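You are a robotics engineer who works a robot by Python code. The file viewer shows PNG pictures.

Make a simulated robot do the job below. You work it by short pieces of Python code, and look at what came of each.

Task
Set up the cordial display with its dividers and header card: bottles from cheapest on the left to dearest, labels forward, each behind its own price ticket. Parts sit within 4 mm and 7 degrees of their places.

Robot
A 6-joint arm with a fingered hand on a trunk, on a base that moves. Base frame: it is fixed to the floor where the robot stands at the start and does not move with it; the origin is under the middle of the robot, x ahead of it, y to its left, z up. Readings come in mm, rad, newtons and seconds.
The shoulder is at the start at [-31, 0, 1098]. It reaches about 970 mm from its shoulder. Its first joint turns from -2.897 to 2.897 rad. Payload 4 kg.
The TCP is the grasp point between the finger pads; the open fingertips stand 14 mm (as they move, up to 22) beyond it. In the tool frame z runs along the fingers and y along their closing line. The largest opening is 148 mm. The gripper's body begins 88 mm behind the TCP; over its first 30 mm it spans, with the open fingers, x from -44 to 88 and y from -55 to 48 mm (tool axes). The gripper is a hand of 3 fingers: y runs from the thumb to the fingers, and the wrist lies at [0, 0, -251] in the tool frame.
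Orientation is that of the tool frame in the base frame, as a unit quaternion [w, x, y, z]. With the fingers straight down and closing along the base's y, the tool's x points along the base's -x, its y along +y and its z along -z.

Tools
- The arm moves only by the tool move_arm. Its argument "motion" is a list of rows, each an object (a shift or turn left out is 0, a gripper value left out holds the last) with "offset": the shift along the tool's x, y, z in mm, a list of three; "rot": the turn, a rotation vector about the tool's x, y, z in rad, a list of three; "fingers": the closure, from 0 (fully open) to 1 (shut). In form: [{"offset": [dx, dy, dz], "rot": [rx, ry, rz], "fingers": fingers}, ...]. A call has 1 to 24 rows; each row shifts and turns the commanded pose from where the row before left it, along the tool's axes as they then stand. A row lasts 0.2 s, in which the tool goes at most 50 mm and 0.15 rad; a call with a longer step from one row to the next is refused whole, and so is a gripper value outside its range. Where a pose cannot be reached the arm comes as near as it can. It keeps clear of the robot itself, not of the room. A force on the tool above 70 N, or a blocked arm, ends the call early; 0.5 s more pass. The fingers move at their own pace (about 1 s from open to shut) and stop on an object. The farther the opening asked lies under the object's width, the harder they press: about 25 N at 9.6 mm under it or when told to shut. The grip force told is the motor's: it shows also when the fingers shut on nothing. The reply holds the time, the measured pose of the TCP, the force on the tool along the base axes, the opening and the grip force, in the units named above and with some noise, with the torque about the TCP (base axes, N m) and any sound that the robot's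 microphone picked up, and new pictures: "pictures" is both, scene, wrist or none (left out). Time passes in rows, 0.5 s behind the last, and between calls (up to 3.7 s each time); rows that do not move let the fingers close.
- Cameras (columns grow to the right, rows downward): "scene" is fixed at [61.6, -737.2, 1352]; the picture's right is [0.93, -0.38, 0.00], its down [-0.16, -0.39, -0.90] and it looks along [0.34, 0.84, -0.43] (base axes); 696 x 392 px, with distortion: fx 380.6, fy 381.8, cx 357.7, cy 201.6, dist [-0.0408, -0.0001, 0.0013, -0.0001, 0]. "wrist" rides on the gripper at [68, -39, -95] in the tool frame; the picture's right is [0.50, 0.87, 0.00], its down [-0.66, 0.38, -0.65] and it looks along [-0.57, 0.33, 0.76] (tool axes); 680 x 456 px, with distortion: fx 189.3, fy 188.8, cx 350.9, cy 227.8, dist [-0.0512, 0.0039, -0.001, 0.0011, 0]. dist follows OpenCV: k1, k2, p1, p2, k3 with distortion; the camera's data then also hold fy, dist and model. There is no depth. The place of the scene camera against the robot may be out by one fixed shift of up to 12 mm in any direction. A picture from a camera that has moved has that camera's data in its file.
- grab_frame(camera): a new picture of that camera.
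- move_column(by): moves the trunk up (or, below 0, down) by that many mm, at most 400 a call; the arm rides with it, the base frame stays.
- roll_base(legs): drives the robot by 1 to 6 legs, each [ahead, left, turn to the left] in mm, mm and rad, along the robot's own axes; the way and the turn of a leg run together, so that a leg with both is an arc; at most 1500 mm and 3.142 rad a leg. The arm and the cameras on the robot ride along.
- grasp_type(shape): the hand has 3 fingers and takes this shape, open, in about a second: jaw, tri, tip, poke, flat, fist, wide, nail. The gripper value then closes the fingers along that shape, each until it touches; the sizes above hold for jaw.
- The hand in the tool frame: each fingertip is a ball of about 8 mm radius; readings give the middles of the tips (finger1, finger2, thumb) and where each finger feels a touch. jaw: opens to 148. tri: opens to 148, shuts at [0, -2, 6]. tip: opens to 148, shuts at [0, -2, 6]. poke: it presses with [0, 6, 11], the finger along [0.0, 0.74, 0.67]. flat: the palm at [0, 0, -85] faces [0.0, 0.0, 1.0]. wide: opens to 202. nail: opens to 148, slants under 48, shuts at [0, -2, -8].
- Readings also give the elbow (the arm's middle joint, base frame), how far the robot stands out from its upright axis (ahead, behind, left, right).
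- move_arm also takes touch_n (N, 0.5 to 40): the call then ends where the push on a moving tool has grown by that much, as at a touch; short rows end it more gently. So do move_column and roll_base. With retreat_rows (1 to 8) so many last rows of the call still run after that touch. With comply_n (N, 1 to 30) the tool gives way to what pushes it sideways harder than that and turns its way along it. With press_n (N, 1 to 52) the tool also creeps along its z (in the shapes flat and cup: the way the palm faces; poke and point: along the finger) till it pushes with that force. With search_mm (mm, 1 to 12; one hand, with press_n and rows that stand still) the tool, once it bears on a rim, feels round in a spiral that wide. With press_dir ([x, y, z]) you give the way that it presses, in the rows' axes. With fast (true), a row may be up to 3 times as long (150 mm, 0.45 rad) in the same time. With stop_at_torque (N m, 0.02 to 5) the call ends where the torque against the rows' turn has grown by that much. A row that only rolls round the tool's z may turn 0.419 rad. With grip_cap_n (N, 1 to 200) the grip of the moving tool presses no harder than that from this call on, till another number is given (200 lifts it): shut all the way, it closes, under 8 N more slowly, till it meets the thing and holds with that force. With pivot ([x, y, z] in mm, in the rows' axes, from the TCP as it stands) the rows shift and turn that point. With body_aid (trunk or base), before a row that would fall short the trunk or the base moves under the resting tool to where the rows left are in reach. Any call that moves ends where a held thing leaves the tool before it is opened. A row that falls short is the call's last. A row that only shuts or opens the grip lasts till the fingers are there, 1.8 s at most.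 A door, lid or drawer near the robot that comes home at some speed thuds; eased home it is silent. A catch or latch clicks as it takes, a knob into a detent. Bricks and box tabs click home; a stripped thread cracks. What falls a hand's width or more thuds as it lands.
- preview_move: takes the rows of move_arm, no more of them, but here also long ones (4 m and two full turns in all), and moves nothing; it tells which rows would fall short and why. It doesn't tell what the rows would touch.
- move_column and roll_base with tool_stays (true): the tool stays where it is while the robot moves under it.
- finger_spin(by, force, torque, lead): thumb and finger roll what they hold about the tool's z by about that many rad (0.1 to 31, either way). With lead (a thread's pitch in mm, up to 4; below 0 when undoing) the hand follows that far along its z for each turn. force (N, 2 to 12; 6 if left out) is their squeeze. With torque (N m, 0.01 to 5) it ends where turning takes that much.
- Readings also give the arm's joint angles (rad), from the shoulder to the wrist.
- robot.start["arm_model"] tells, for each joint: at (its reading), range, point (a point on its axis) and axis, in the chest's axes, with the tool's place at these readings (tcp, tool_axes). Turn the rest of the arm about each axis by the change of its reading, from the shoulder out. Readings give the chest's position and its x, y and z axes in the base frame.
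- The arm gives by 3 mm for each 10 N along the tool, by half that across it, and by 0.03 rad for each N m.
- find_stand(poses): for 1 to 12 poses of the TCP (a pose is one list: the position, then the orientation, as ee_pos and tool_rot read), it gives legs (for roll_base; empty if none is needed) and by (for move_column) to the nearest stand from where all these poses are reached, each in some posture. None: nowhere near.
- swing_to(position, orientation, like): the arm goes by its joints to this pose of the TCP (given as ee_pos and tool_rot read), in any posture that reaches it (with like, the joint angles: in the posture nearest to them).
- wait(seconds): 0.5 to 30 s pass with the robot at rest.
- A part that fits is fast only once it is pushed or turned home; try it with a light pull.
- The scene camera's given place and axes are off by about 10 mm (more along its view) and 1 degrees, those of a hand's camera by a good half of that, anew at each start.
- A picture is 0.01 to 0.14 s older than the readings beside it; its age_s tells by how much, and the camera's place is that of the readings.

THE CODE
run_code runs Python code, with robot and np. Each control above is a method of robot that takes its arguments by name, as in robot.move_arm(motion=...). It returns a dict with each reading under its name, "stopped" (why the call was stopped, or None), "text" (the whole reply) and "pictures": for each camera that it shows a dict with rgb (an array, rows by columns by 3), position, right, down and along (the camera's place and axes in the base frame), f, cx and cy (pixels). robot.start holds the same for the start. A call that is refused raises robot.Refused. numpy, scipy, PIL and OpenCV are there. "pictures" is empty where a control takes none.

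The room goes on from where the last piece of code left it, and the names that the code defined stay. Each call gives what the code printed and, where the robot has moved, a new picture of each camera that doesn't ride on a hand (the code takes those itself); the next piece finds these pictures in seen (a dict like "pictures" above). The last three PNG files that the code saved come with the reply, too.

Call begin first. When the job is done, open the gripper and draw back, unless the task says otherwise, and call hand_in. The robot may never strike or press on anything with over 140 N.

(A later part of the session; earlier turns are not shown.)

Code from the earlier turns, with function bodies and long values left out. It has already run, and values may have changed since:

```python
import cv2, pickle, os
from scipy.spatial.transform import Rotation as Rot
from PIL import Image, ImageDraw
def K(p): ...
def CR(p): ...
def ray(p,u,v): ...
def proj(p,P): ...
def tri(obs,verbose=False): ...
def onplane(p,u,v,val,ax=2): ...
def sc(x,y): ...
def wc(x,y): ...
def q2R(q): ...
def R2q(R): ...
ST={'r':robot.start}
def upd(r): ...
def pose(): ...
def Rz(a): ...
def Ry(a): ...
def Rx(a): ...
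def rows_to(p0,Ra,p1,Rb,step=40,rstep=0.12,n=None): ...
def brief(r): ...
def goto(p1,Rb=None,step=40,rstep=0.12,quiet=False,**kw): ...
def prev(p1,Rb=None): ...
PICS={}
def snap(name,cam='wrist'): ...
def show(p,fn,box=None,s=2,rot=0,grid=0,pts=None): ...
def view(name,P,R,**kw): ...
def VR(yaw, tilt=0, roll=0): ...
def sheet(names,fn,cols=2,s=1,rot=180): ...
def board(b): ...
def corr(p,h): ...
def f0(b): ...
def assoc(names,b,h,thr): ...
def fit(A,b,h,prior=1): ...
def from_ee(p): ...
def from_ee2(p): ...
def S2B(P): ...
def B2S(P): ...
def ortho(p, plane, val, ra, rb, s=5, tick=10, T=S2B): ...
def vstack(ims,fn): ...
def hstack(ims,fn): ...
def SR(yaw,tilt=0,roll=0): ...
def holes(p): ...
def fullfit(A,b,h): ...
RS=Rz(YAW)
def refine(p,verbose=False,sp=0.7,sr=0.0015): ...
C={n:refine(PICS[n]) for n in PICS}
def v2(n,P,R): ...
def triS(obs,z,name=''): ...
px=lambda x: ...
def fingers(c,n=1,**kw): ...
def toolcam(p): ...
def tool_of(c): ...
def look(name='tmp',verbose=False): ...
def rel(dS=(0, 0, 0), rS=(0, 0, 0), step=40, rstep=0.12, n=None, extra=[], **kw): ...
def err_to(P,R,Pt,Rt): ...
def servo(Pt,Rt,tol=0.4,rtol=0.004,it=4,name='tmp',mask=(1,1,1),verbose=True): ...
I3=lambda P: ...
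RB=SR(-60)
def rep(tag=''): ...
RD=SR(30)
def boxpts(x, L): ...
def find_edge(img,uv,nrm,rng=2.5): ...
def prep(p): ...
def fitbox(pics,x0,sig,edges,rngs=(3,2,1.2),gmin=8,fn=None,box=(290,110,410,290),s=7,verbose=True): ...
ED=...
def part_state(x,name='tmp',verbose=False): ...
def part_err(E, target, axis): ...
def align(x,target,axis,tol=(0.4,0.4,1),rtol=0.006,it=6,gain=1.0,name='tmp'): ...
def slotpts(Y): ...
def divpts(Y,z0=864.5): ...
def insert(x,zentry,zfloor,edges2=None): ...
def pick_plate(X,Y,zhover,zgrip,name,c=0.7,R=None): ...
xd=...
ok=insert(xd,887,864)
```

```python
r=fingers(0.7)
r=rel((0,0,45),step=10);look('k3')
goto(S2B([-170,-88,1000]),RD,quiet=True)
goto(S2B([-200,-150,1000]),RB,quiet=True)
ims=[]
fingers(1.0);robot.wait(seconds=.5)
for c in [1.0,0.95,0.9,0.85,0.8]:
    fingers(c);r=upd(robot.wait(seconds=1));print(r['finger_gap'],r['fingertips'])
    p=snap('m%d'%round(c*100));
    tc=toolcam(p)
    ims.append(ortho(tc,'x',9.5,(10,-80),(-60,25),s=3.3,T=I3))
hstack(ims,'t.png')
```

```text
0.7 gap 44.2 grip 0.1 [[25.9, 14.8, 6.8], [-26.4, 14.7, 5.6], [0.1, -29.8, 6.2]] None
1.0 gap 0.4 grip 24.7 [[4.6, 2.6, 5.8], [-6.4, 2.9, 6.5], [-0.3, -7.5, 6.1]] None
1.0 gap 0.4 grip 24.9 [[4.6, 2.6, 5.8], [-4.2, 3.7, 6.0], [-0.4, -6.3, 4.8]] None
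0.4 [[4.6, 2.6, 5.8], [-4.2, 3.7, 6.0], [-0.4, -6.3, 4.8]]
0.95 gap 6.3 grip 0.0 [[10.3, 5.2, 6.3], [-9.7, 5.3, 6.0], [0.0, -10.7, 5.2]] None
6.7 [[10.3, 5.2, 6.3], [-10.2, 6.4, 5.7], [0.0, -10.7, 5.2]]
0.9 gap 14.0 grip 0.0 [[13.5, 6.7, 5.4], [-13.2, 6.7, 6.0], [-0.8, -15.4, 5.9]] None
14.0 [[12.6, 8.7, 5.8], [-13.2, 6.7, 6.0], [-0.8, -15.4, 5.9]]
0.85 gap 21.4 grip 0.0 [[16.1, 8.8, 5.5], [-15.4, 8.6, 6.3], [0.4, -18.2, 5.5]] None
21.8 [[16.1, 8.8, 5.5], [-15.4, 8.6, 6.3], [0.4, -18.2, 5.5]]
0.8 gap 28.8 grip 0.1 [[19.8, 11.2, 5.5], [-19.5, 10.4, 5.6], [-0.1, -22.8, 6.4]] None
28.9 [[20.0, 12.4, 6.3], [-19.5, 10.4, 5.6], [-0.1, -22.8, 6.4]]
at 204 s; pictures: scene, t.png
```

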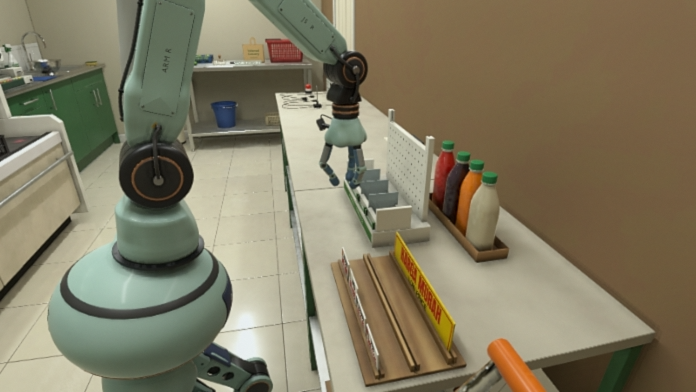

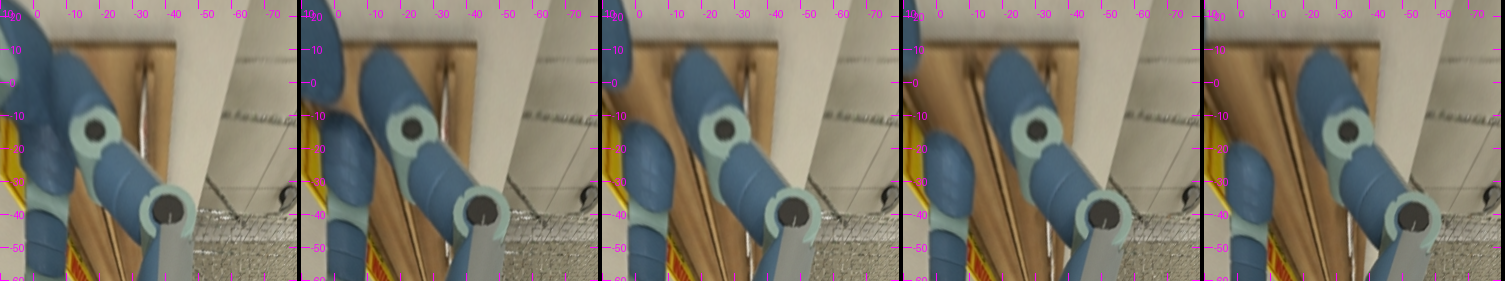

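```python
fingers(0.7)
goto(S2B([-226,-364.1,960]),RB,quiet=True)
ok=pick_plate(-226.2,-364.1,900,870.5,'n1')
if ok:
    rel((0,0,70),step=25)
    look('n2')
    goto(S2B([-200,-150,985]),RB,quiet=True)
    goto(S2B([-170,132,985]),RB,quiet=True)
    goto(S2B([-150,132,950]),RB,step=15,quiet=True)
    look('n3',True)
    ims=[]
    for n in ['n2','n3']:
        show(PICS[n],'t.png',box=(290,130,410,290),s=6,rot=180);ims.append(Image.open('t.png').copy())
    hstack(ims,'t.png')
    ortho(toolcam(PICS['n2']),'y',-4,(45,-45),(-15,50),s=8,T=lambda P:P).transpose(Image.FLIP_TOP_BOTTOM).save('t2.png')
```

```text
0.7 gap 43.3 grip 0.1 [[26.6, 15.2, 6.5], [-26.3, 14.8, 5.7], [-0.6, -30.1, 5.8]] None
 hover [-225.98 -366.76  898.82] [-0.05  0.03  0.01]
 hover [-226.44 -364.1   899.24] [-0.11 -0.01  0.05]
 hover [-226.44 -364.1   899.24]
1.0 gap 2.3 grip 25.2 [[5.4, 4.1, 5.9], [-5.6, 4.4, 5.2], [0.5, -10.3, 5.6]] None
pos [296.4, -159.5, 870.1] q [0.002, 0.761, 0.649, -0.003] F [-0.2, 0.9, -0.6] M [-0.02, -0.04, 0.04] gap 1.8 grip 25.0 stop None J [0.457, 0.291, 0.0, 2.299, 0.152, 0.415, -0.433] [0.17, -0.07, -0.18] [None, None, [0.1, -3.9, 5.1]]
grip at [-226.08 -363.6   869.92]
pos [297.8, -160.4, 894.8] q [0.002, 0.761, 0.649, -0.003] F [-0.3, -0.8, 1.2] M [-0.01, 0.0, -0.01] gap 1.8 grip 24.8 stop None J [0.463, 0.23, 0.0, 2.288, 0.133, 0.487, -0.415]
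board 28 [ 0.36 -0.91  0.64] [ 0.02 -0.   -0.01] rms 0.1
at 220 s; pictures: scene, t.png, t2.png
```

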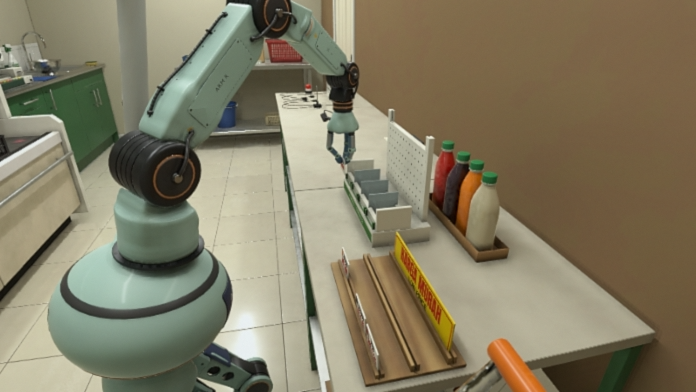

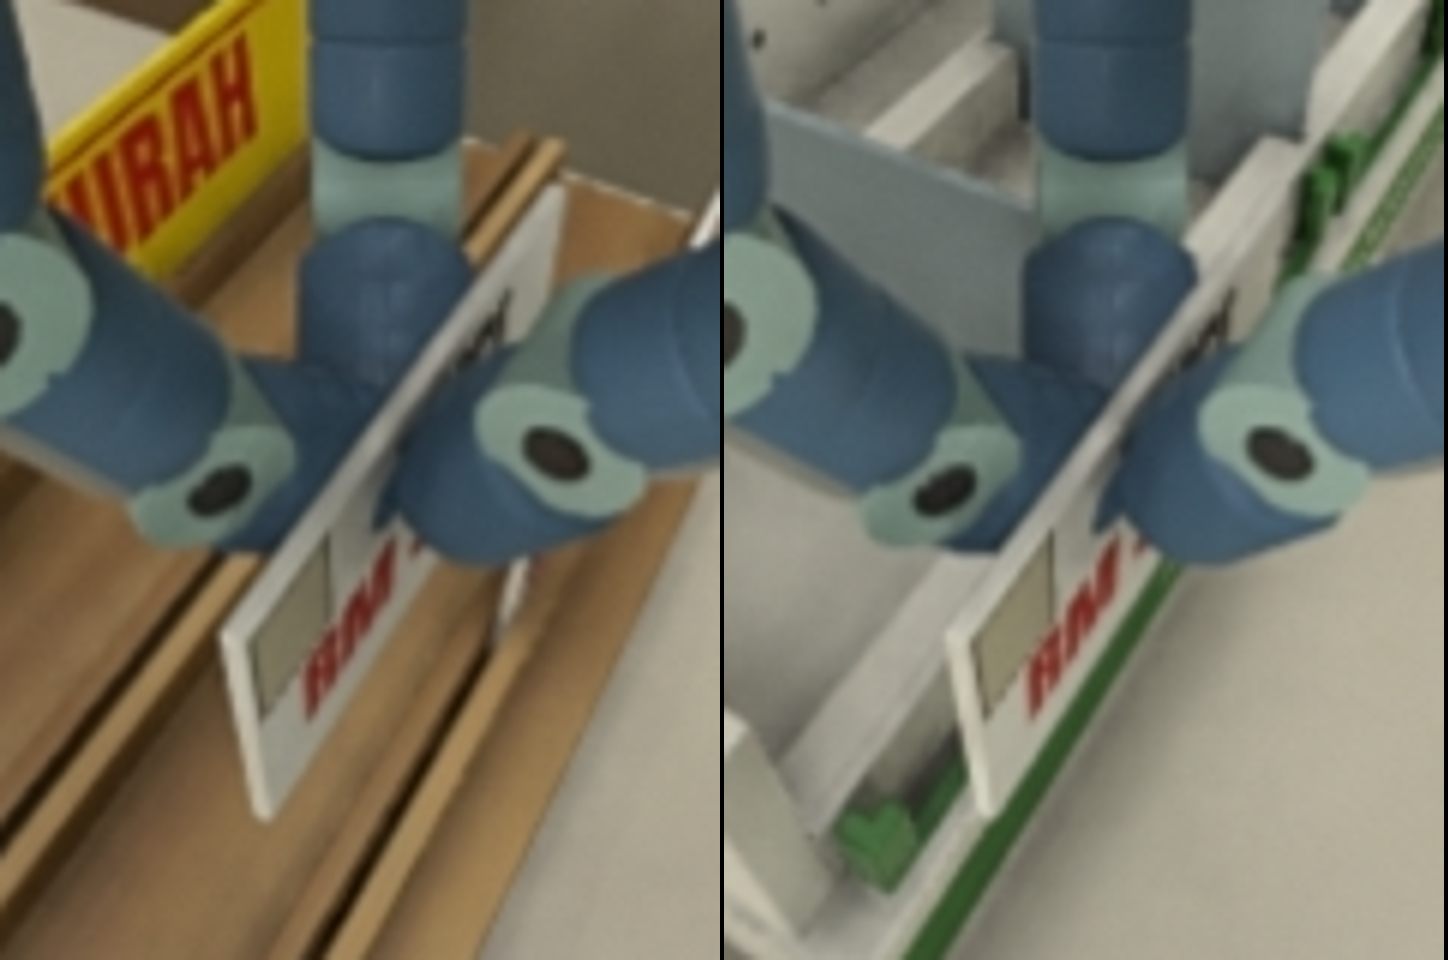

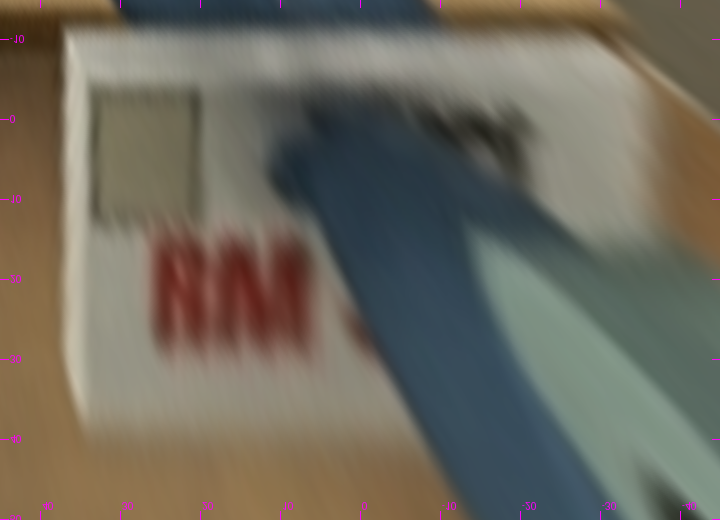

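```python
ET=[((1,-1,1),(-1,-1,1),0.04,0.48,16),
    ((1,1,0),(1,1,1),0.06,0.92,14),
    ((1,1,0),(-1,1,0),0.03,0.95,30),
    ((-1,-1,0),(-1,-1,1),0.06,0.45,8),
    ((1,-1,1),(1,1,1),0.4,0.6,2),
    ((-1,-1,0),(-1,1,0),0.4,0.6,2)]
xt=fitbox(PICS['n2'],[0,-3,-4.3,0,0,0,70,45.5,2.4],[3,3,1,.02,.005,.02,.3,2,.4],ET,fn='t.png',box=(295,135,405,280),s=8)
x_=fitbox(PICS['n3'],xt,[3,3,1,.02,.005,.02,.1,.1,.1],ET[:3],rngs=(1.2,1))
```

```text
box [-0.74 -2.75 -4.6 ] rot deg [-0.3  -0.02  0.32] WHT [70.03 45.25  2.32] | edges [(16, 0.01, 0.05), (14, 0.02, 0.06), (30, 0.0, 0.07), (8, 0.01, 0.12), (2, 0.04, 0.02), (2, 0.0, 0.01)]
 bottom ends [ 34.26  -2.34  40.66 -35.77  -2.74  40.63]
box [-0.6  -2.69 -4.83] rot deg [-0.34  0.04 -0.07] WHT [70.03 45.25  2.34] | edges [(16, -0.03, 0.11), (14, -0.01, 0.12), (30, 0.02, 0.26)]
 bottom ends [ 34.44  -2.49  40.4  -35.59  -2.41  40.44]
at 220 s; pictures: t.png
```

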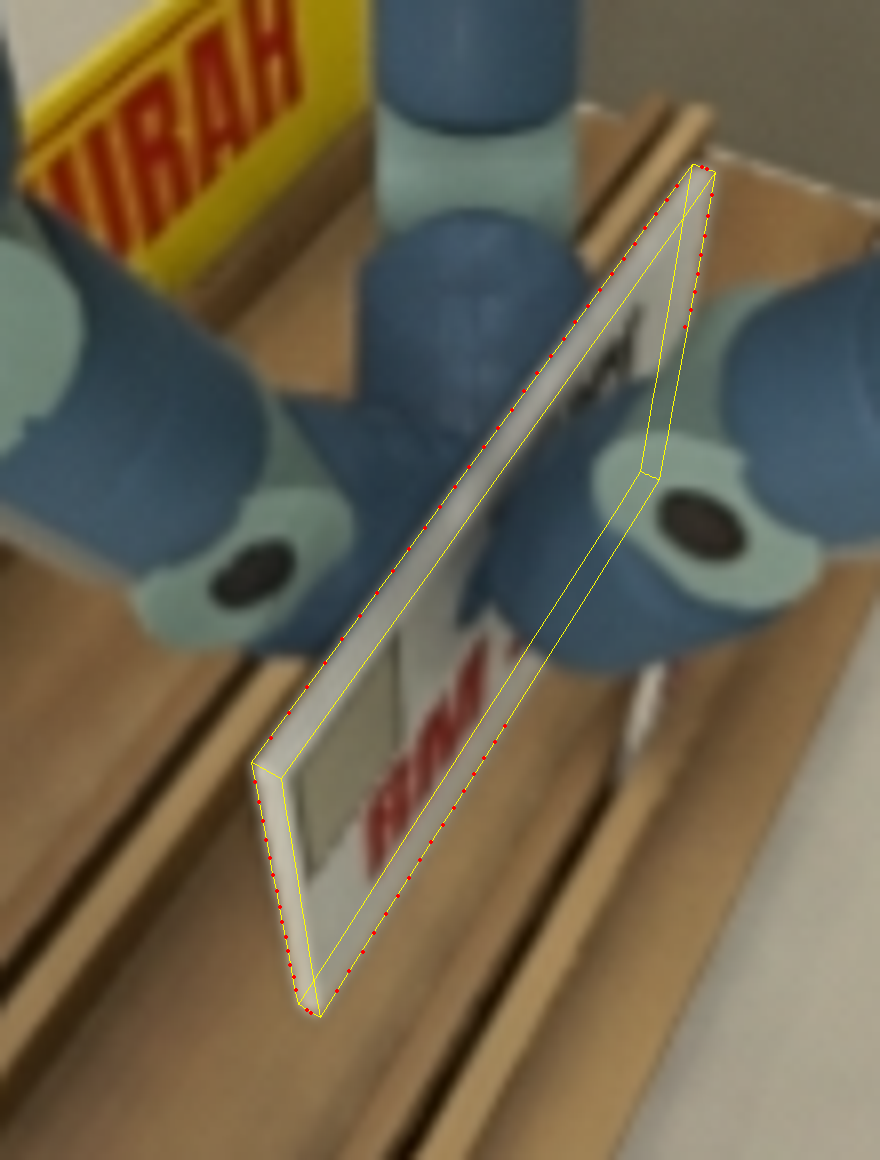

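```python
def holdpts(Y): return S2B([[X,Y+s*dy,885] for s in(-1,1) for X,dy in[(-129,36.35),(-133,36.35),(-136,39.5),(-133,32),(-136,32)]])
LANES=[132.15,44.05,-44.05,-132.15]
E=align(xt,[-131,LANES[0],892],[0,1,0],gain=0.5,tol=(0.45,0.7,1))
show(C['tmp'],'t.png',box=(300,120,400,260),s=8,rot=180,pts=holdpts(LANES[0]))
vstack([ortho(C[n],'z',885,(185,75),(-145,-115),s=10,tick=5) for n in ['e3','i2','n3','e4']],'t2.png')
```

```text
al 0 ends [-152.2   165.55  908.31] [-152.19   95.52  908.46] err [ 21.19   1.62 -16.38] [ 0.12  0.43 -0.  ] F [-0.5, 0.1, 0.6]
 al 1 ends [-128.77  166.7   892.73] [-128.84   96.67  892.76] err [-2.2   0.47 -0.74] [0.02 0.03 0.05] F [0.5, -0.8, -0.4]
 al 2 ends [-131.38  167.05  892.87] [-131.43   97.02  892.9 ] err [ 0.4   0.12 -0.88] [ 0.02 -0.07  0.04] F [-0.1, 0.4, -0.1]
at 222 s; pictures: scene, t.png, t2.png
```

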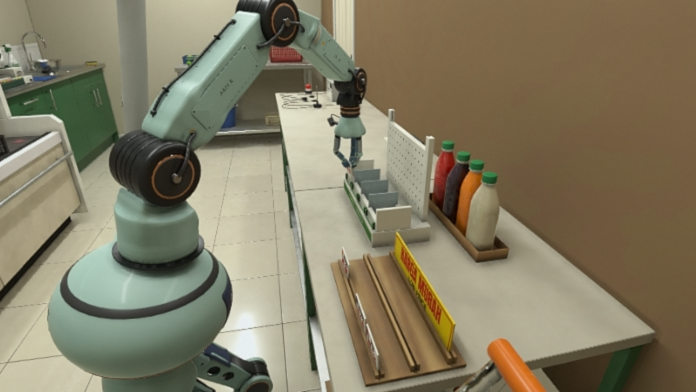

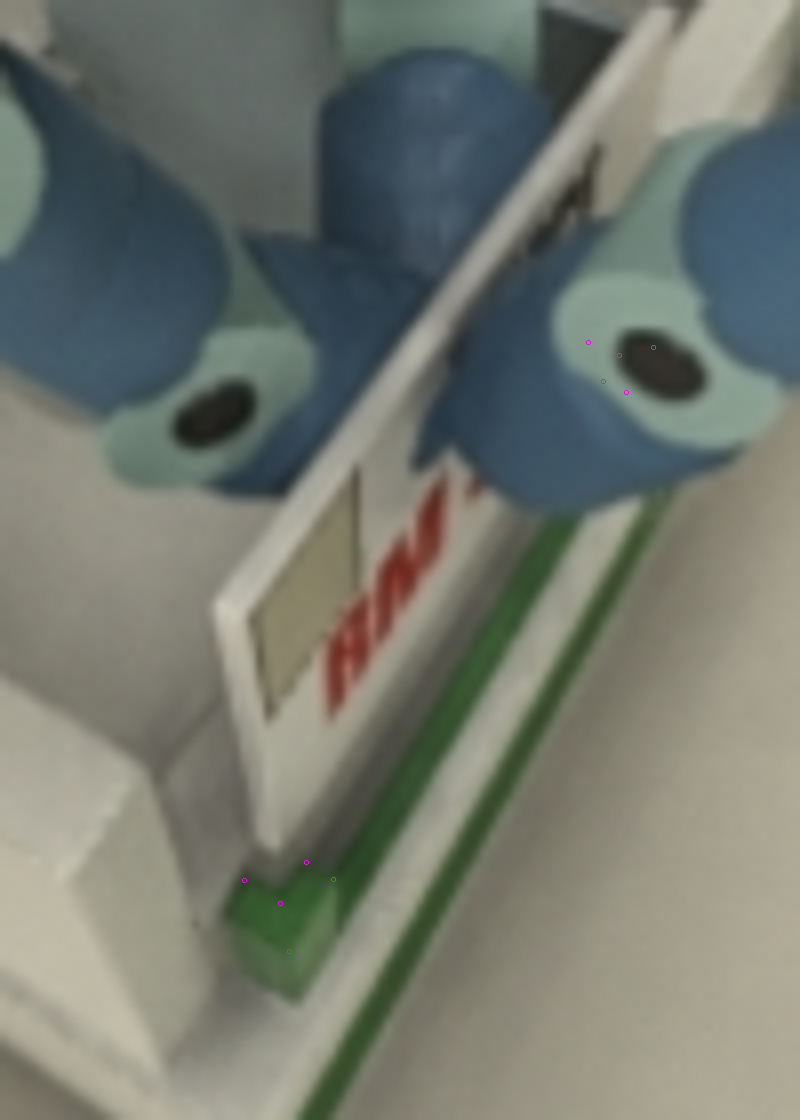

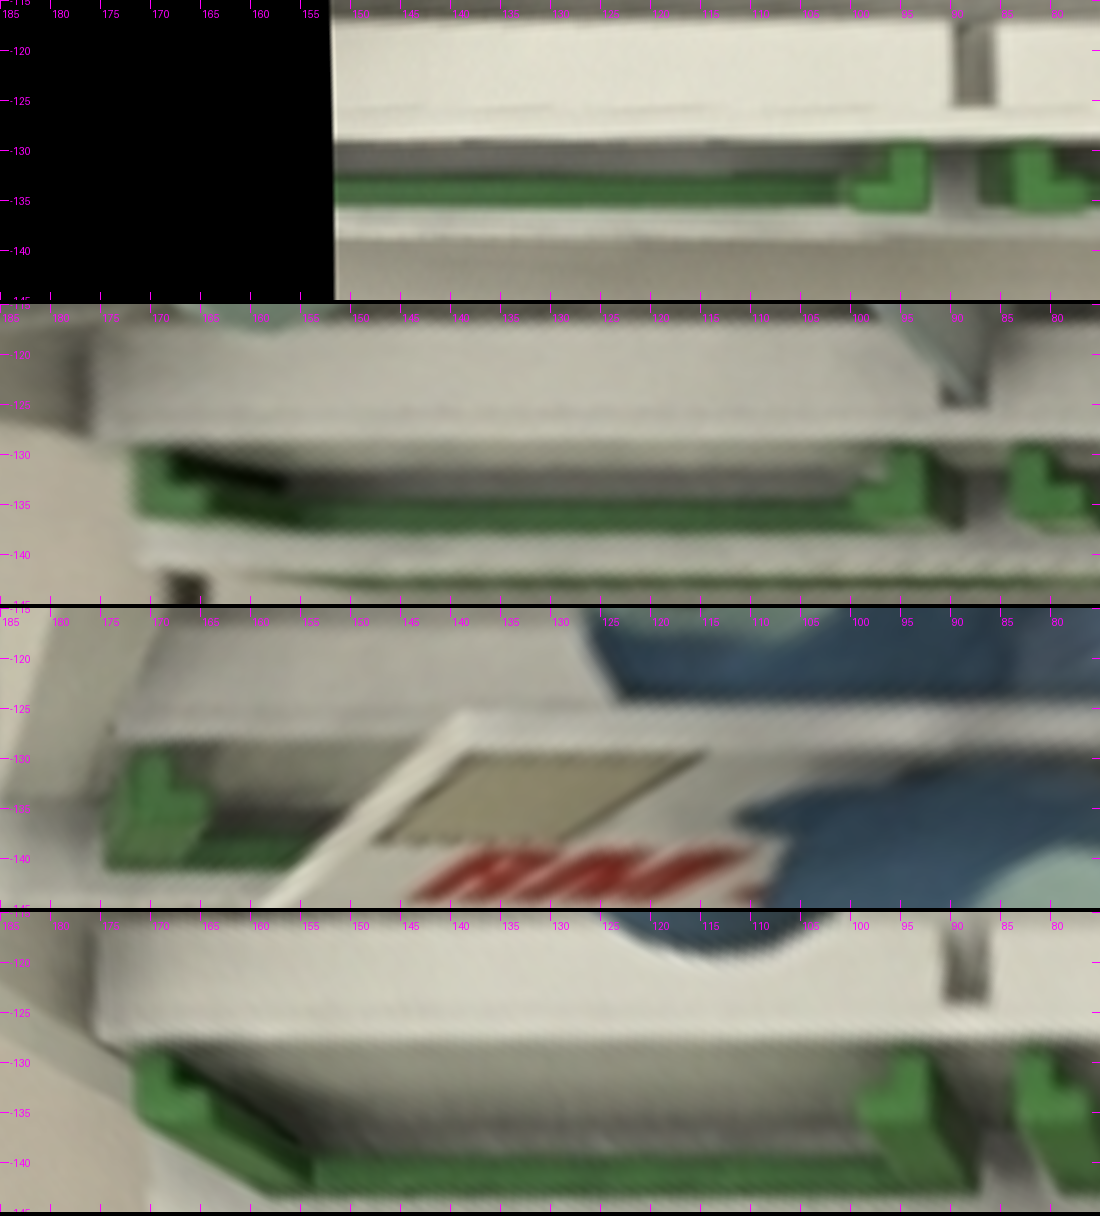

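```python
ok=insert(xt,885,864.3);print(ok)
show(C['tmp'],'t.png',box=(240,100,460,320),s=5,rot=180)
```

```text
entry [-131.75  167.76  879.22] [-131.75   97.73  879.22] [1.0, 0.7, 0.6] [0.02, -0.04, 0.02]
STOP stopped in row 12: the force on the tool changed by as much as was asked; the commanded pose now lies on the row's line, as far along as the tool got
end [-130.88  166.92  865.22] [-130.91   96.89  865.21] [-0.4, -0.1, 0.8] [0.01, -0.01, 0.02]
True
at 227 s; pictures: scene, t.png
```

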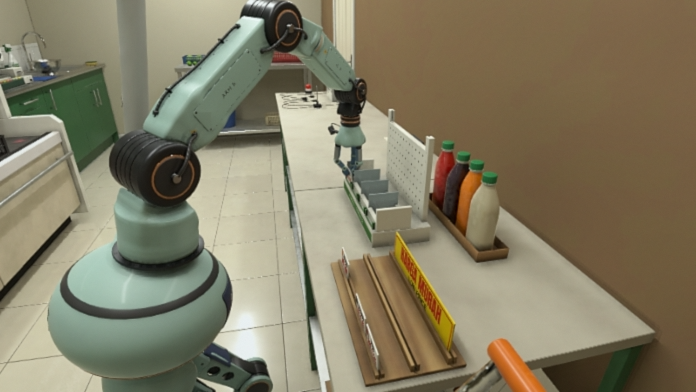

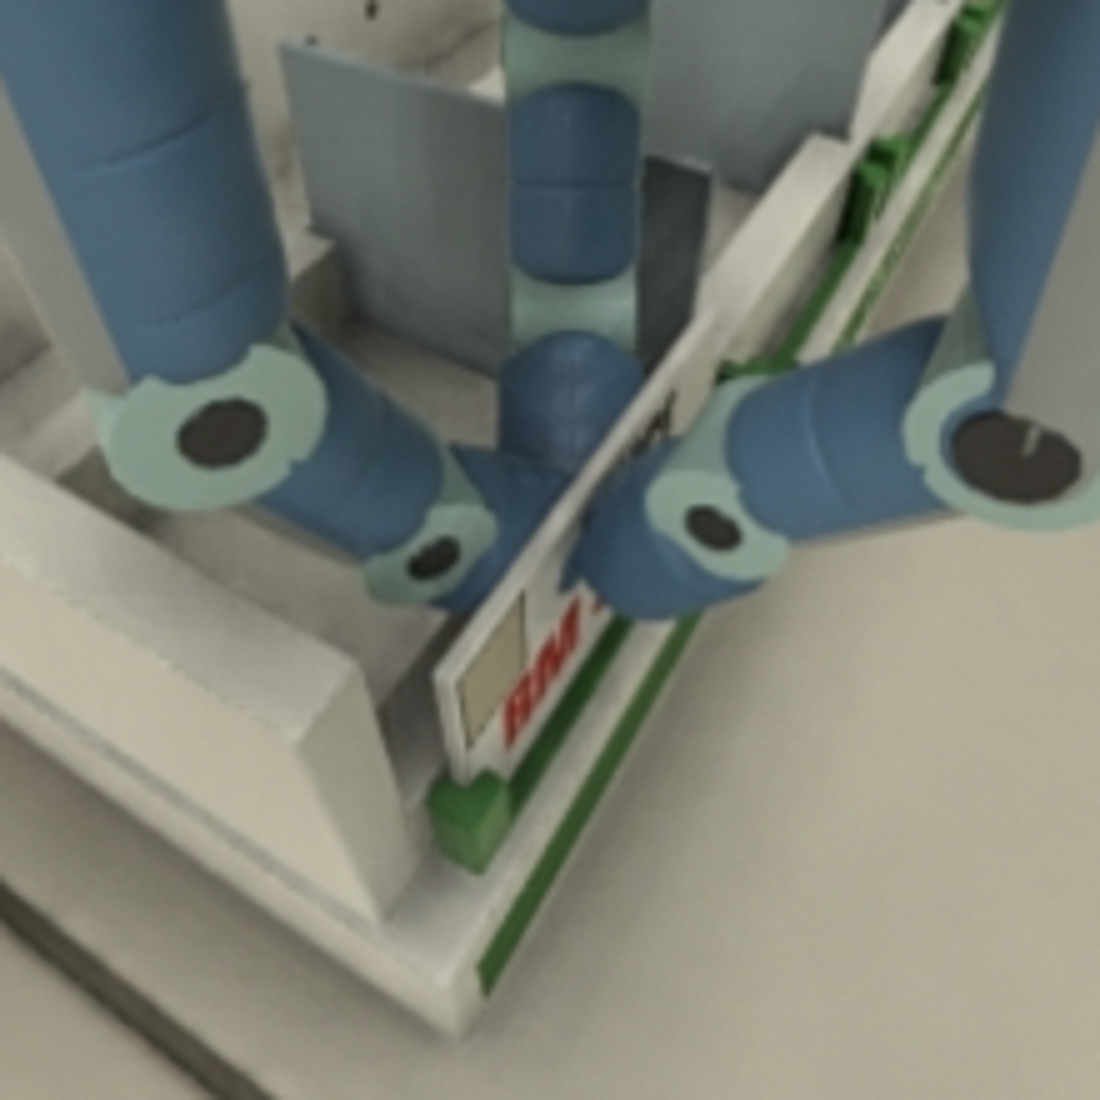

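```python
def release_ticket():
    r=fingers(0.88);r=upd(robot.wait(seconds=0.5));print(r.get('touch'),r.get('mean force'))
    r=rel((0.8,0,8),step=3,touch_n=5)
    r=fingers(0.82)
    r=rel((0,0,22),step=6)
    r=fingers(0.7)
    r=rel((0,0,20),step=10);print(brief(r))
release_ticket()
look('n4')
def tickpts(Y): return S2B([[-131,Y+s*35,910] for s in(-1,1)])
show(C['n4'],'t.png',box=(240,80,460,300),s=5,rot=180,pts=tickpts(132))
```

```text
0.88 gap 19.0 grip 0.0 [[13.3, 8.5, 5.1], [-13.1, 8.1, 4.2], [0.2, -18.6, 5.7]] None
[[40.6, 19.2, -18.3], None, None] [-0.17, -1.23, -0.37]
0.82 gap 26.1 grip 0.1 [[17.2, 10.5, 6.4], [-17.8, 9.7, 6.3], [0.5, -21.4, 4.8]] None
0.7 gap 44.6 grip 0.0 [[26.0, 15.3, 7.0], [-26.0, 15.2, 6.4], [-0.2, -30.4, 6.5]] None
pos [472.6, 314.9, 954.9] q [-0.002, 0.759, 0.651, -0.003] F [0.1, 1.1, 0.2] M [-0.02, 0.02, 0.01] gap 44.7 grip 0.1 stop None J [-0.579, 0.602, 0.0, 1.377, -0.093, 1.04, 0.775]
at 233 s; pictures: scene, t.png
```

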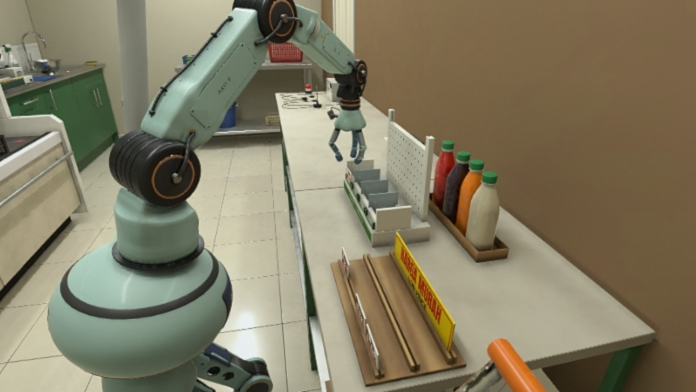

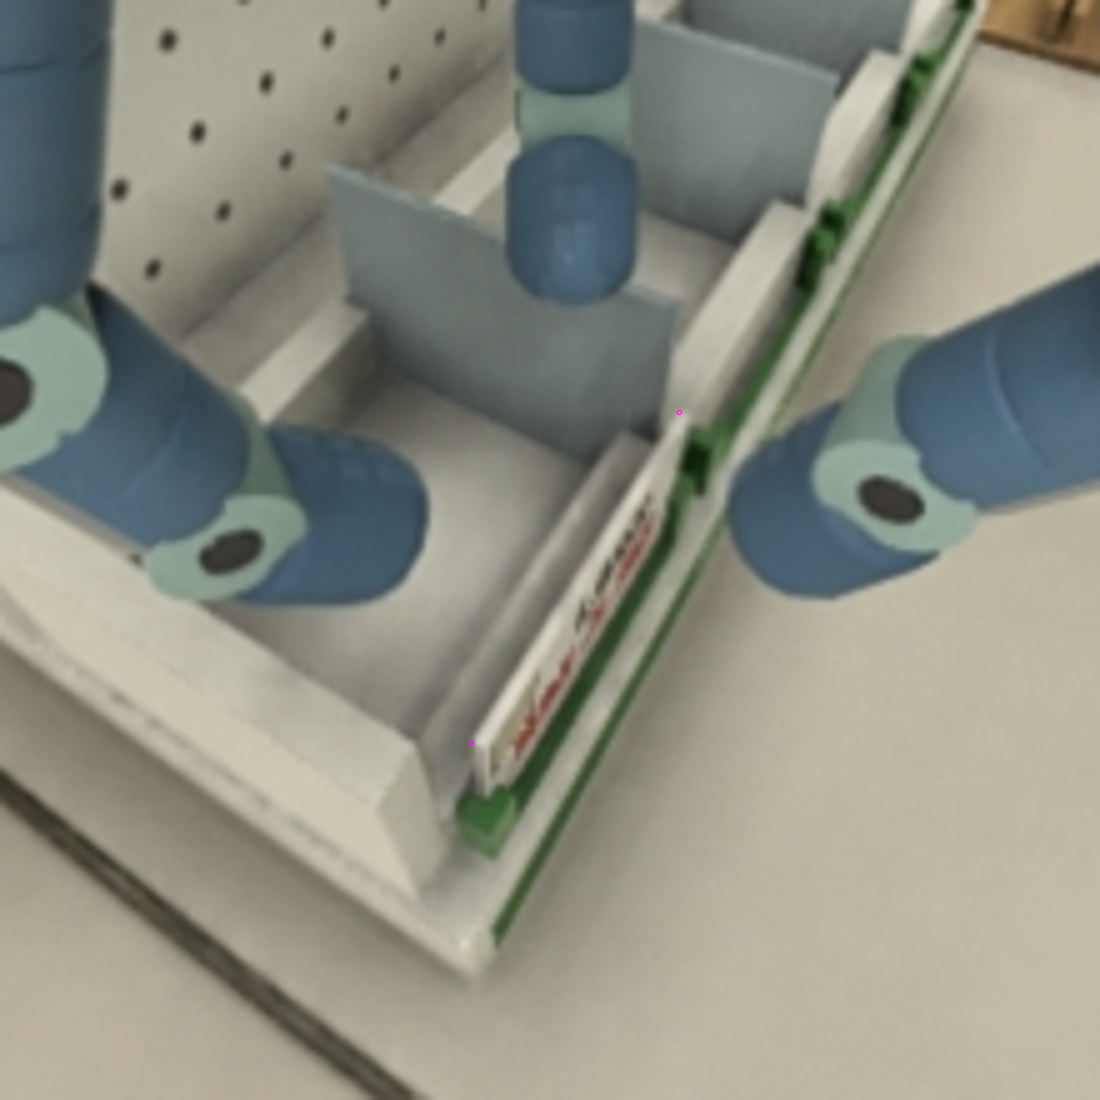

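```python
def release_ticket():
    r=fingers(0.92);r=upd(robot.wait(seconds=0.5));print(r.get('touch'),r.get('mean force'))
    r=rel((0.5,0,7),step=3,touch_n=5)
    r=fingers(0.86)
    r=rel((0,0,23),step=6)
    r=fingers(0.7)
    r=rel((0,0,20),step=10);print(brief(r))
def fetch_ticket(Ysrc,Ydst,name):
    P=B2S(pose()[0])
    goto(S2B([-170,P[1],985]),RB,quiet=True)
    goto(S2B([-226,Ysrc,970]),RB,quiet=True)
    if not pick_plate(-226.2,Ysrc,900,870.5,name+'1'): return None
    rel((0,0,60),step=25)
    if Ysrc<-450: goto(S2B([-215,-420,955]),RB,quiet=True)
    look(name+'2')
    x=fitbox(PICS[name+'2'],[0,-2.8,-4.5,0,0,0,70,45.25,2.32],[3,3,1,.02,.005,.02,.2,.3,.1],ET,fn='t.png',box=(295,135,405,280),s=6)
    goto(S2B([-200,-200,985]),RB,quiet=True)
    goto(S2B([-170,Ydst,985]),RB,quiet=True)
    goto(S2B([-135,Ydst,950]),RB,step=15,quiet=True)
    E=align(x,[-130.9,Ydst,892],[0,1,0],gain=0.5,tol=(0.45,0.7,1))
    show(C['tmp'],'t2.png',box=(300,120,400,260),s=6,rot=180,pts=holdpts(Ydst))
    return x
xt=fetch_ticket(-527.7,44.0,'o')
```

```text
hover [-226.87 -528.55  901.32] [ 0.   -0.16  0.16]
 hover [-224.45 -527.81  899.88] [-0.09 -0.09  0.27]
 hover [-226.32 -527.22  900.1 ]
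1.0 gap 2.6 grip 24.4 [[5.6, 3.3, 6.6], [-5.1, 2.8, 5.3], [-0.9, -9.5, 5.1]] None
pos [271.1, -322.2, 868.4] q [0.0, 0.759, 0.651, 0.0] F [0.2, 0.1, -0.8] M [0.01, 0.02, 0.02] gap 2.6 grip 24.6 stop None J [0.827, 0.454, 0.0, 2.039, 0.216, 0.555, -0.853] [-0.06, -0.37, -0.03] [None, None, [0.3, -4.7, 4.4]]
grip at [-225.74 -528.07  868.32]
pos [271.5, -323.0, 893.1] q [0.0, 0.759, 0.651, 0.0] F [0.4, 0.8, -0.8] M [-0.02, -0.04, -0.01] gap 2.6 grip 25.2 stop None J [0.834, 0.401, 0.0, 2.033, 0.199, 0.613, -0.84]
box [ 0.45 -3.73 -6.63] rot deg [ 0.31  0.55 -0.64] WHT [70.   45.31  2.35] | edges [(16, -0.02, 0.04), (14, -0.01, 0.1), (30, -0.02, 0.51), (8, 0.0, 0.16), (2, 0.01, 0.0), (2, 0.0, 0.01)]
 bottom ends [ 35.82  -4.33  38.35 -34.18  -3.55  39.02]
 al 0 ends [-135.65   78.81  912.67] [-135.09    8.82  911.96] err [  4.47   0.18 -20.31] [-0.59 -0.35 -0.46] F [-0.4, -0.5, 0.0]
 al 1 ends [-131.1    78.91  891.16] [-131.13    8.91  891.21] err [0.22 0.09 0.82] [ 0.03 -0.17  0.02] F [0.8, 0.6, 0.6]
at 253 s; pictures: scene, t.png, t2.png
```

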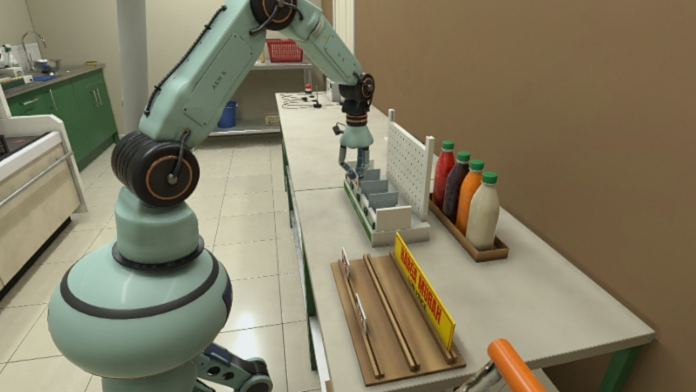

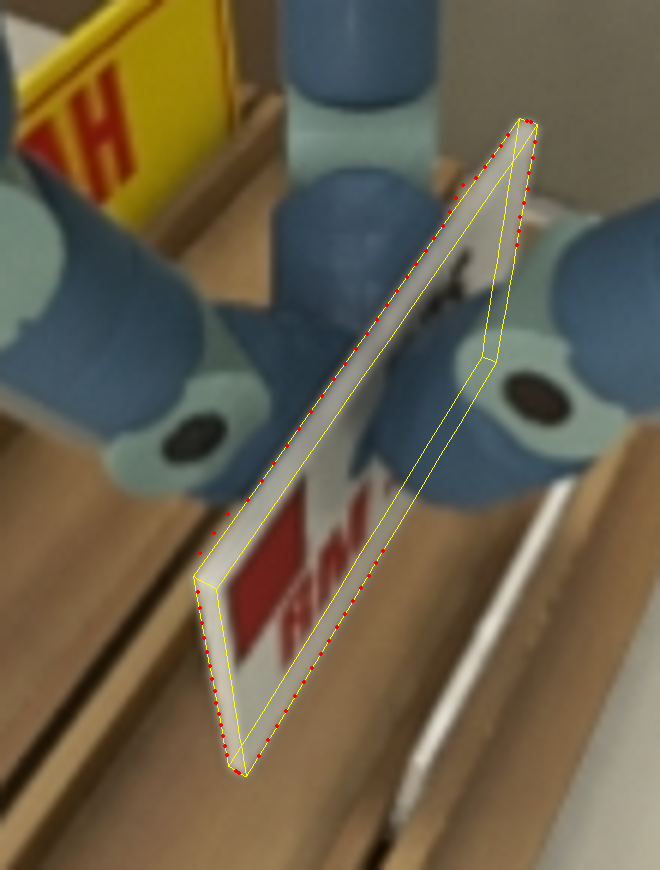

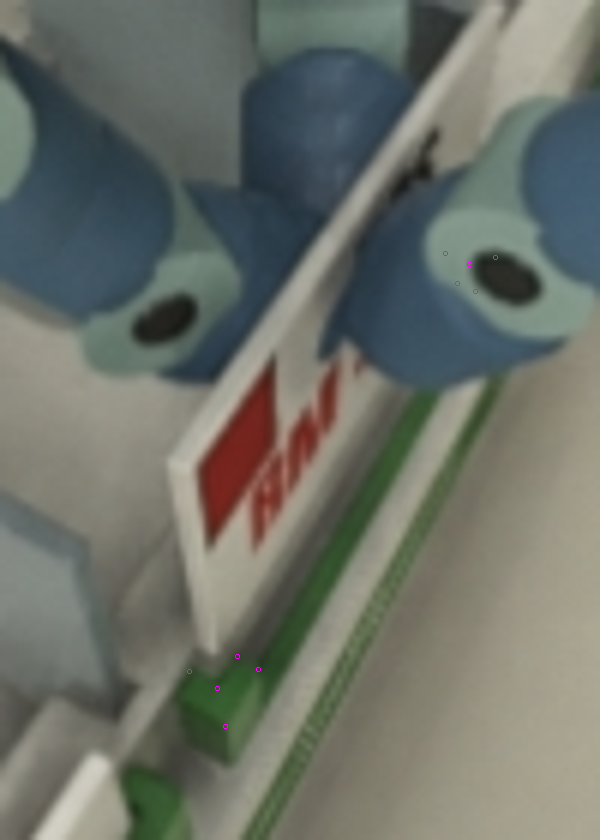

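```python
ok=insert(xt,885,864.8);print(ok,ST['r'].get('touch'))
if ok:
    release_ticket()
look('o4');show(C['o4'],'t.png',box=(240,60,460,300),s=4,rot=180,pts=tickpts(44))
```

```text
entry [-130.15   78.95  879.08] [-130.18    8.94  879.1 ] [-1.0, 0.7, 0.4] [0.01, -0.01, 0.0]
STOP stopped in row 13: the force on the tool changed by as much as was asked; the commanded pose now lies on the row's line, as far along as the tool got
end [-130.56   78.96  865.37] [-130.61    8.95  865.37] [-0.3, 0.4, 0.9] [-0.01, 0.02, 0.02]
True [None, None, [0.9, -5.4, 5.0]]
0.92 gap 11.6 grip 0.0 [[12.2, 6.4, 5.0], [-11.3, 6.9, 5.9], [0.8, -13.9, 5.0]] None
None [0.02, -0.27, -0.12]
0.86 gap 19.6 grip 0.0 [[16.1, 9.5, 5.8], [-15.1, 9.0, 5.6], [-0.2, -17.1, 6.2]] None
0.7 gap 43.6 grip 0.1 [[26.2, 14.9, 6.1], [-26.0, 14.4, 6.7], [-0.4, -30.3, 4.8]] None
pos [458.2, 226.6, 954.1] q [0.004, 0.764, 0.645, -0.003] F [-0.2, 0.3, 0.4] M [0.0, 0.03, 0.03] gap 43.6 grip 0.2 stop None J [-0.457, 0.463, 0.0, 1.623, -0.098, 0.923, 0.681]
at 265 s; pictures: scene, t.png
```

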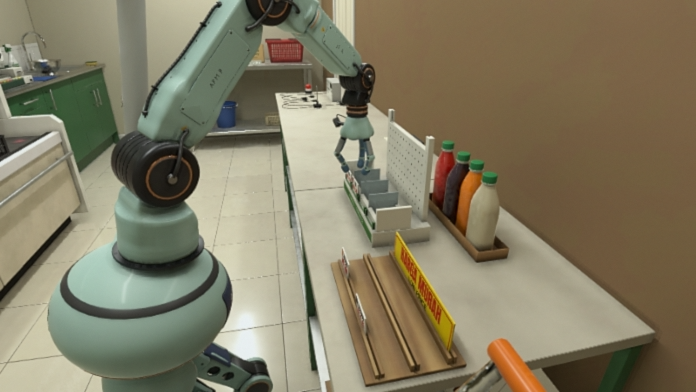

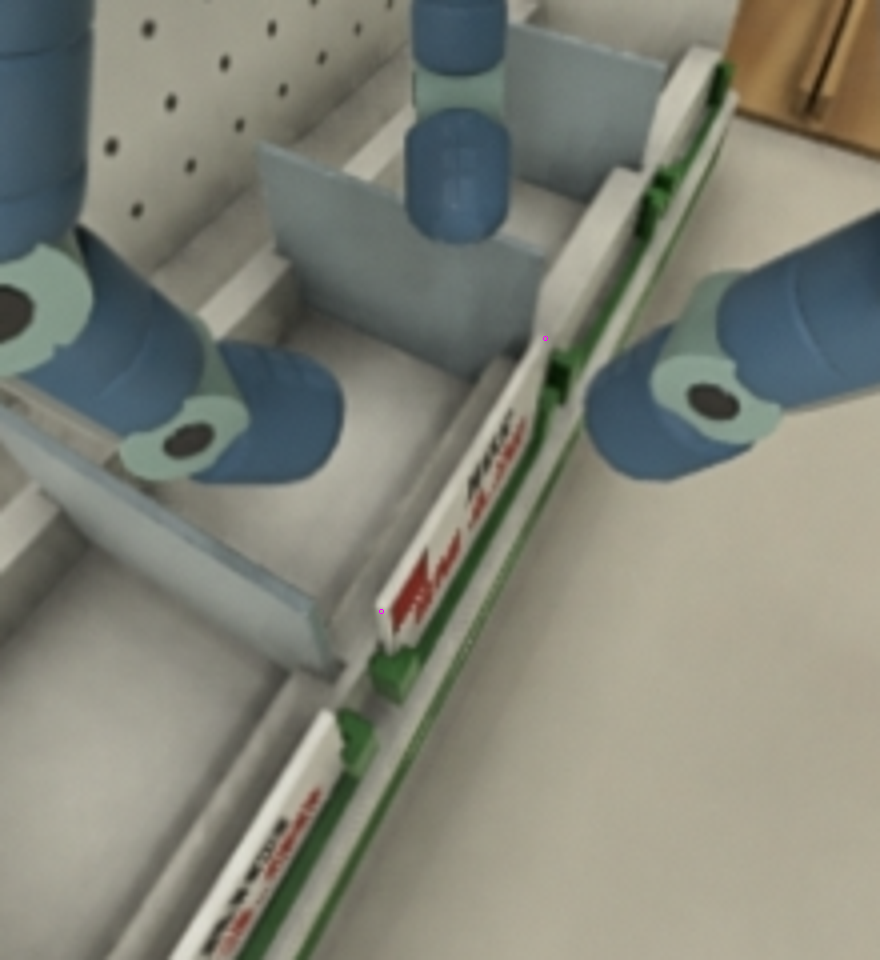

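```python
xt=fetch_ticket(-445.9,-44.1,'p')
```

```text
hover [-225.8  -449.1   897.49] [0.18 0.11 0.12]
 hover [-226.75 -443.6   900.66] [0.16 0.21 0.2 ]
 hover [-226.48 -447.07  900.78]
1.0 gap 1.9 grip 24.7 [[4.4, 2.9, 5.9], [-5.0, 2.3, 4.8], [-0.3, -10.4, 4.8]] None
pos [283.8, -239.0, 871.8] q [0.0, 0.76, 0.65, -0.002] F [0.7, -0.5, -0.4] M [-0.02, -0.01, 0.0] gap 2.1 grip 25.2 stop None J [0.661, 0.356, 0.0, 2.194, 0.201, 0.476, -0.679] [0.03, 0.29, -0.12] [None, None, [-0.1, -3.9, 4.9]]
grip at [-226.06 -444.59  871.48]
pos [283.2, -240.7, 895.5] q [0.0, 0.76, 0.65, -0.002] F [-0.6, 0.2, 0.7] M [0.0, 0.02, 0.02] gap 2.1 grip 25.3 stop None J [0.667, 0.298, 0.0, 2.189, 0.182, 0.539, -0.663]
box [-0.86 -3.2  -4.57] rot deg [ 0.5   0.38 -0.1 ] WHT [69.98 45.31  2.33] | edges [(16, -0.01, 0.04), (14, 0.01, 0.06), (30, 0.01, 0.07), (8, -0.03, 0.1), (2, 0.0, 0.02), (2, -0.01, 0.01)]
 bottom ends [ 34.4   -3.61  40.51 -35.58  -3.5   40.97]
 al 0 ends [-135.99  -11.28  909.19] [-135.65  -81.26  908.48] err [  4.92   2.17 -16.83] [-0.58 -0.42 -0.28] F [0.2, -0.1, -0.6]
 al 1 ends [-132.54   -8.53  892.45] [-132.23  -78.51  892.49] err [ 1.49 -0.58 -0.47] [ 0.03  0.01 -0.25] F [-0.2, -0.8, 0.3]
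 al 2 ends [-131.95   -8.32  892.15] [-132.24  -78.3   892.17] err [ 1.2  -0.79 -0.16] [0.02 0.05 0.24] F [0.4, 0.4, 0.3]
 al 3 ends [-130.75   -8.72  892.31] [-130.43  -78.7   892.32] err [-0.31 -0.39 -0.32] [ 0.01 -0.04 -0.26] F [-0.9, -0.6, -0.2]
at 284 s; pictures: scene, t.png, t2.png
```

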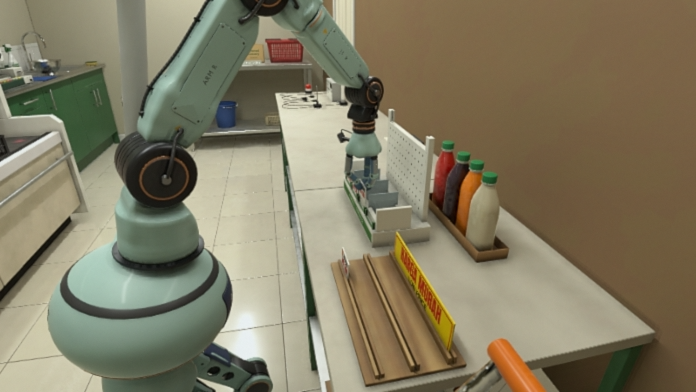

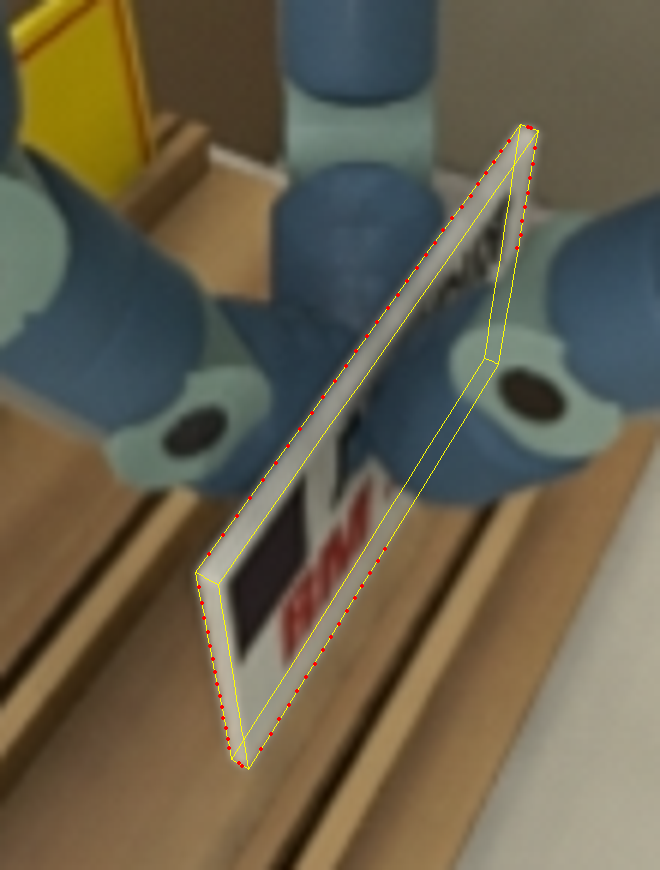

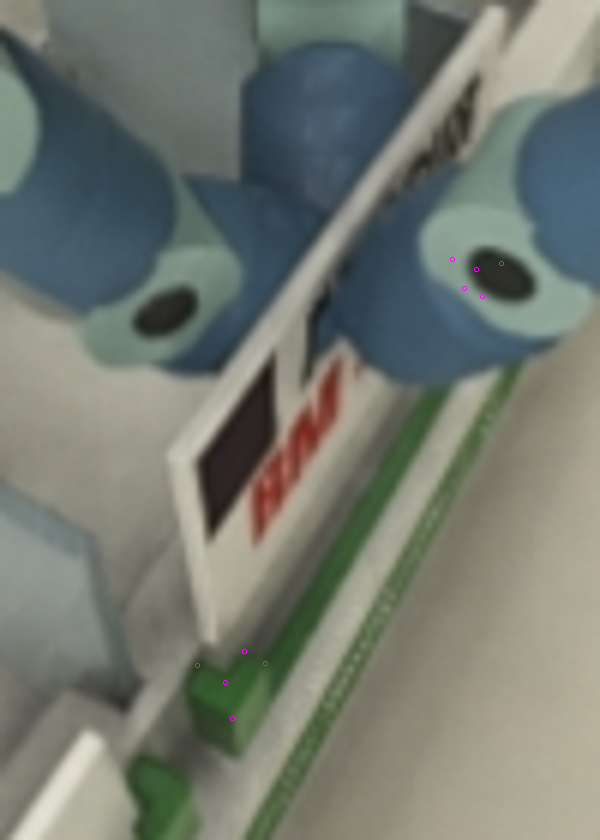

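```python
ok=insert(xt,885,865);print(ok,ST['r'].get('touch'))
if ok:
    release_ticket()
    look('p4');show(C['p4'],'t3.png',box=(240,60,460,300),s=3,rot=180,pts=tickpts(-44))
    xt=fetch_ticket(-282.3,-132.15,'q')
```

```text
entry [-130.58   -8.64  878.42] [-130.28  -78.62  878.44] [0.0, -0.2, 0.4] [-0.03, 0.04, 0.01]
STOP stopped in row 11: the force on the tool changed by as much as was asked; the commanded pose now lies on the row's line, as far along as the tool got
end [-130.95   -8.75  865.37] [-130.66  -78.74  865.38] [-0.9, -0.7, 0.9] [0.04, -0.04, -0.01]
True [None, None, [0.2, -3.6, 4.9]]
0.92 gap 11.5 grip 0.1 [[10.5, 7.1, 6.1], [-10.8, 6.9, 5.6], [0.7, -13.3, 5.0]] None
None [-0.16, -0.23, -0.01]
0.86 gap 21.6 grip 0.1 [[14.9, 9.4, 5.3], [-16.6, 9.4, 6.8], [0.6, -19.2, 3.9]] None
0.7 gap 44.4 grip 0.0 [[26.2, 14.6, 6.3], [-25.9, 14.8, 6.0], [-0.1, -30.4, 5.2]] None
pos [446.2, 143.8, 956.3] q [0.006, 0.76, 0.65, 0.002] F [-0.8, 0.0, 0.1] M [-0.01, 0.01, -0.01] gap 44.4 grip 0.0 stop None J [-0.311, 0.353, 0.0, 1.798, -0.079, 0.84, 0.515]
 hover [-222.33 -281.73  899.54] [0.48 0.06 0.06]
 hover [-224.78 -281.29  900.54] [-0.05  0.23  0.17]
 hover [-228.25 -281.96  900.61]
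1.0 gap 2.3 grip 22.7 [[7.7, 5.0, 5.1], [-5.5, 5.6, 7.0], [0.5, -11.3, 6.3]] None
pos [308.3, -77.8, 870.7] q [0.002, 0.761, 0.649, 0.001] F [-0.5, 0.8, -0.2] M [0.0, -0.01, 0.03] gap 1.3 grip 25.0 stop None J [0.229, 0.257, 0.0, 2.354, 0.096, 0.38, -0.155] [-0.08, -0.21, 0.14] [None, None, [-0.2, -4.0, 5.5]]
grip at [-228.   -280.42  870.76]
pos [308.6, -78.5, 894.2] q [-0.002, 0.761, 0.649, 0.0] F [-0.5, 0.6, 0.6] M [0.01, -0.01, -0.03] gap 1.4 grip 24.4 stop None J [0.236, 0.19, 0.0, 2.34, 0.084, 0.466, -0.148]
box [-1.51 -2.34 -5.91] rot deg [-1.3  -0.96  0.14] WHT [70.03 45.21  2.33] | edges [(16, 0.01, 0.05), (14, 0.02, 0.07), (30, 0.01, 0.07), (8, 0.06, 0.09), (2, 0.06, 0.04), (2, 0.04, 0.02)]
 bottom ends [ 32.84  -1.37  39.87 -37.17  -1.54  38.7 ]
 al 0 ends [-135.29 -100.54  908.69] [-135.62 -170.56  909.76] err [  4.56   3.4  -17.22] [0.88 1.36 0.26] F [-0.6, -0.1, -0.8]
 al 1 ends [-131.56  -97.94  892.51] [-131.43 -167.97  892.85] err [ 0.59  0.81 -0.68] [ 0.28 -0.06 -0.1 ] F [-0.5, -0.8, -0.1]
 al 2 ends [-131.18  -96.37  892.95] [-131.15 -166.4   892.66] err [ 0.27 -0.76 -0.81] [-0.24  0.   -0.03] F [-0.7, -0.4, 0.5]
 al 3 ends [-131.29  -97.12  891.46] [-131.16 -167.15  891.82] err [ 0.33 -0.02  0.36] [ 0.29 -0.05 -0.1 ] F [0.0, 0.5, 0.0]
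at 312 s; pictures: scene, t3.png, t.png, t2.png
```

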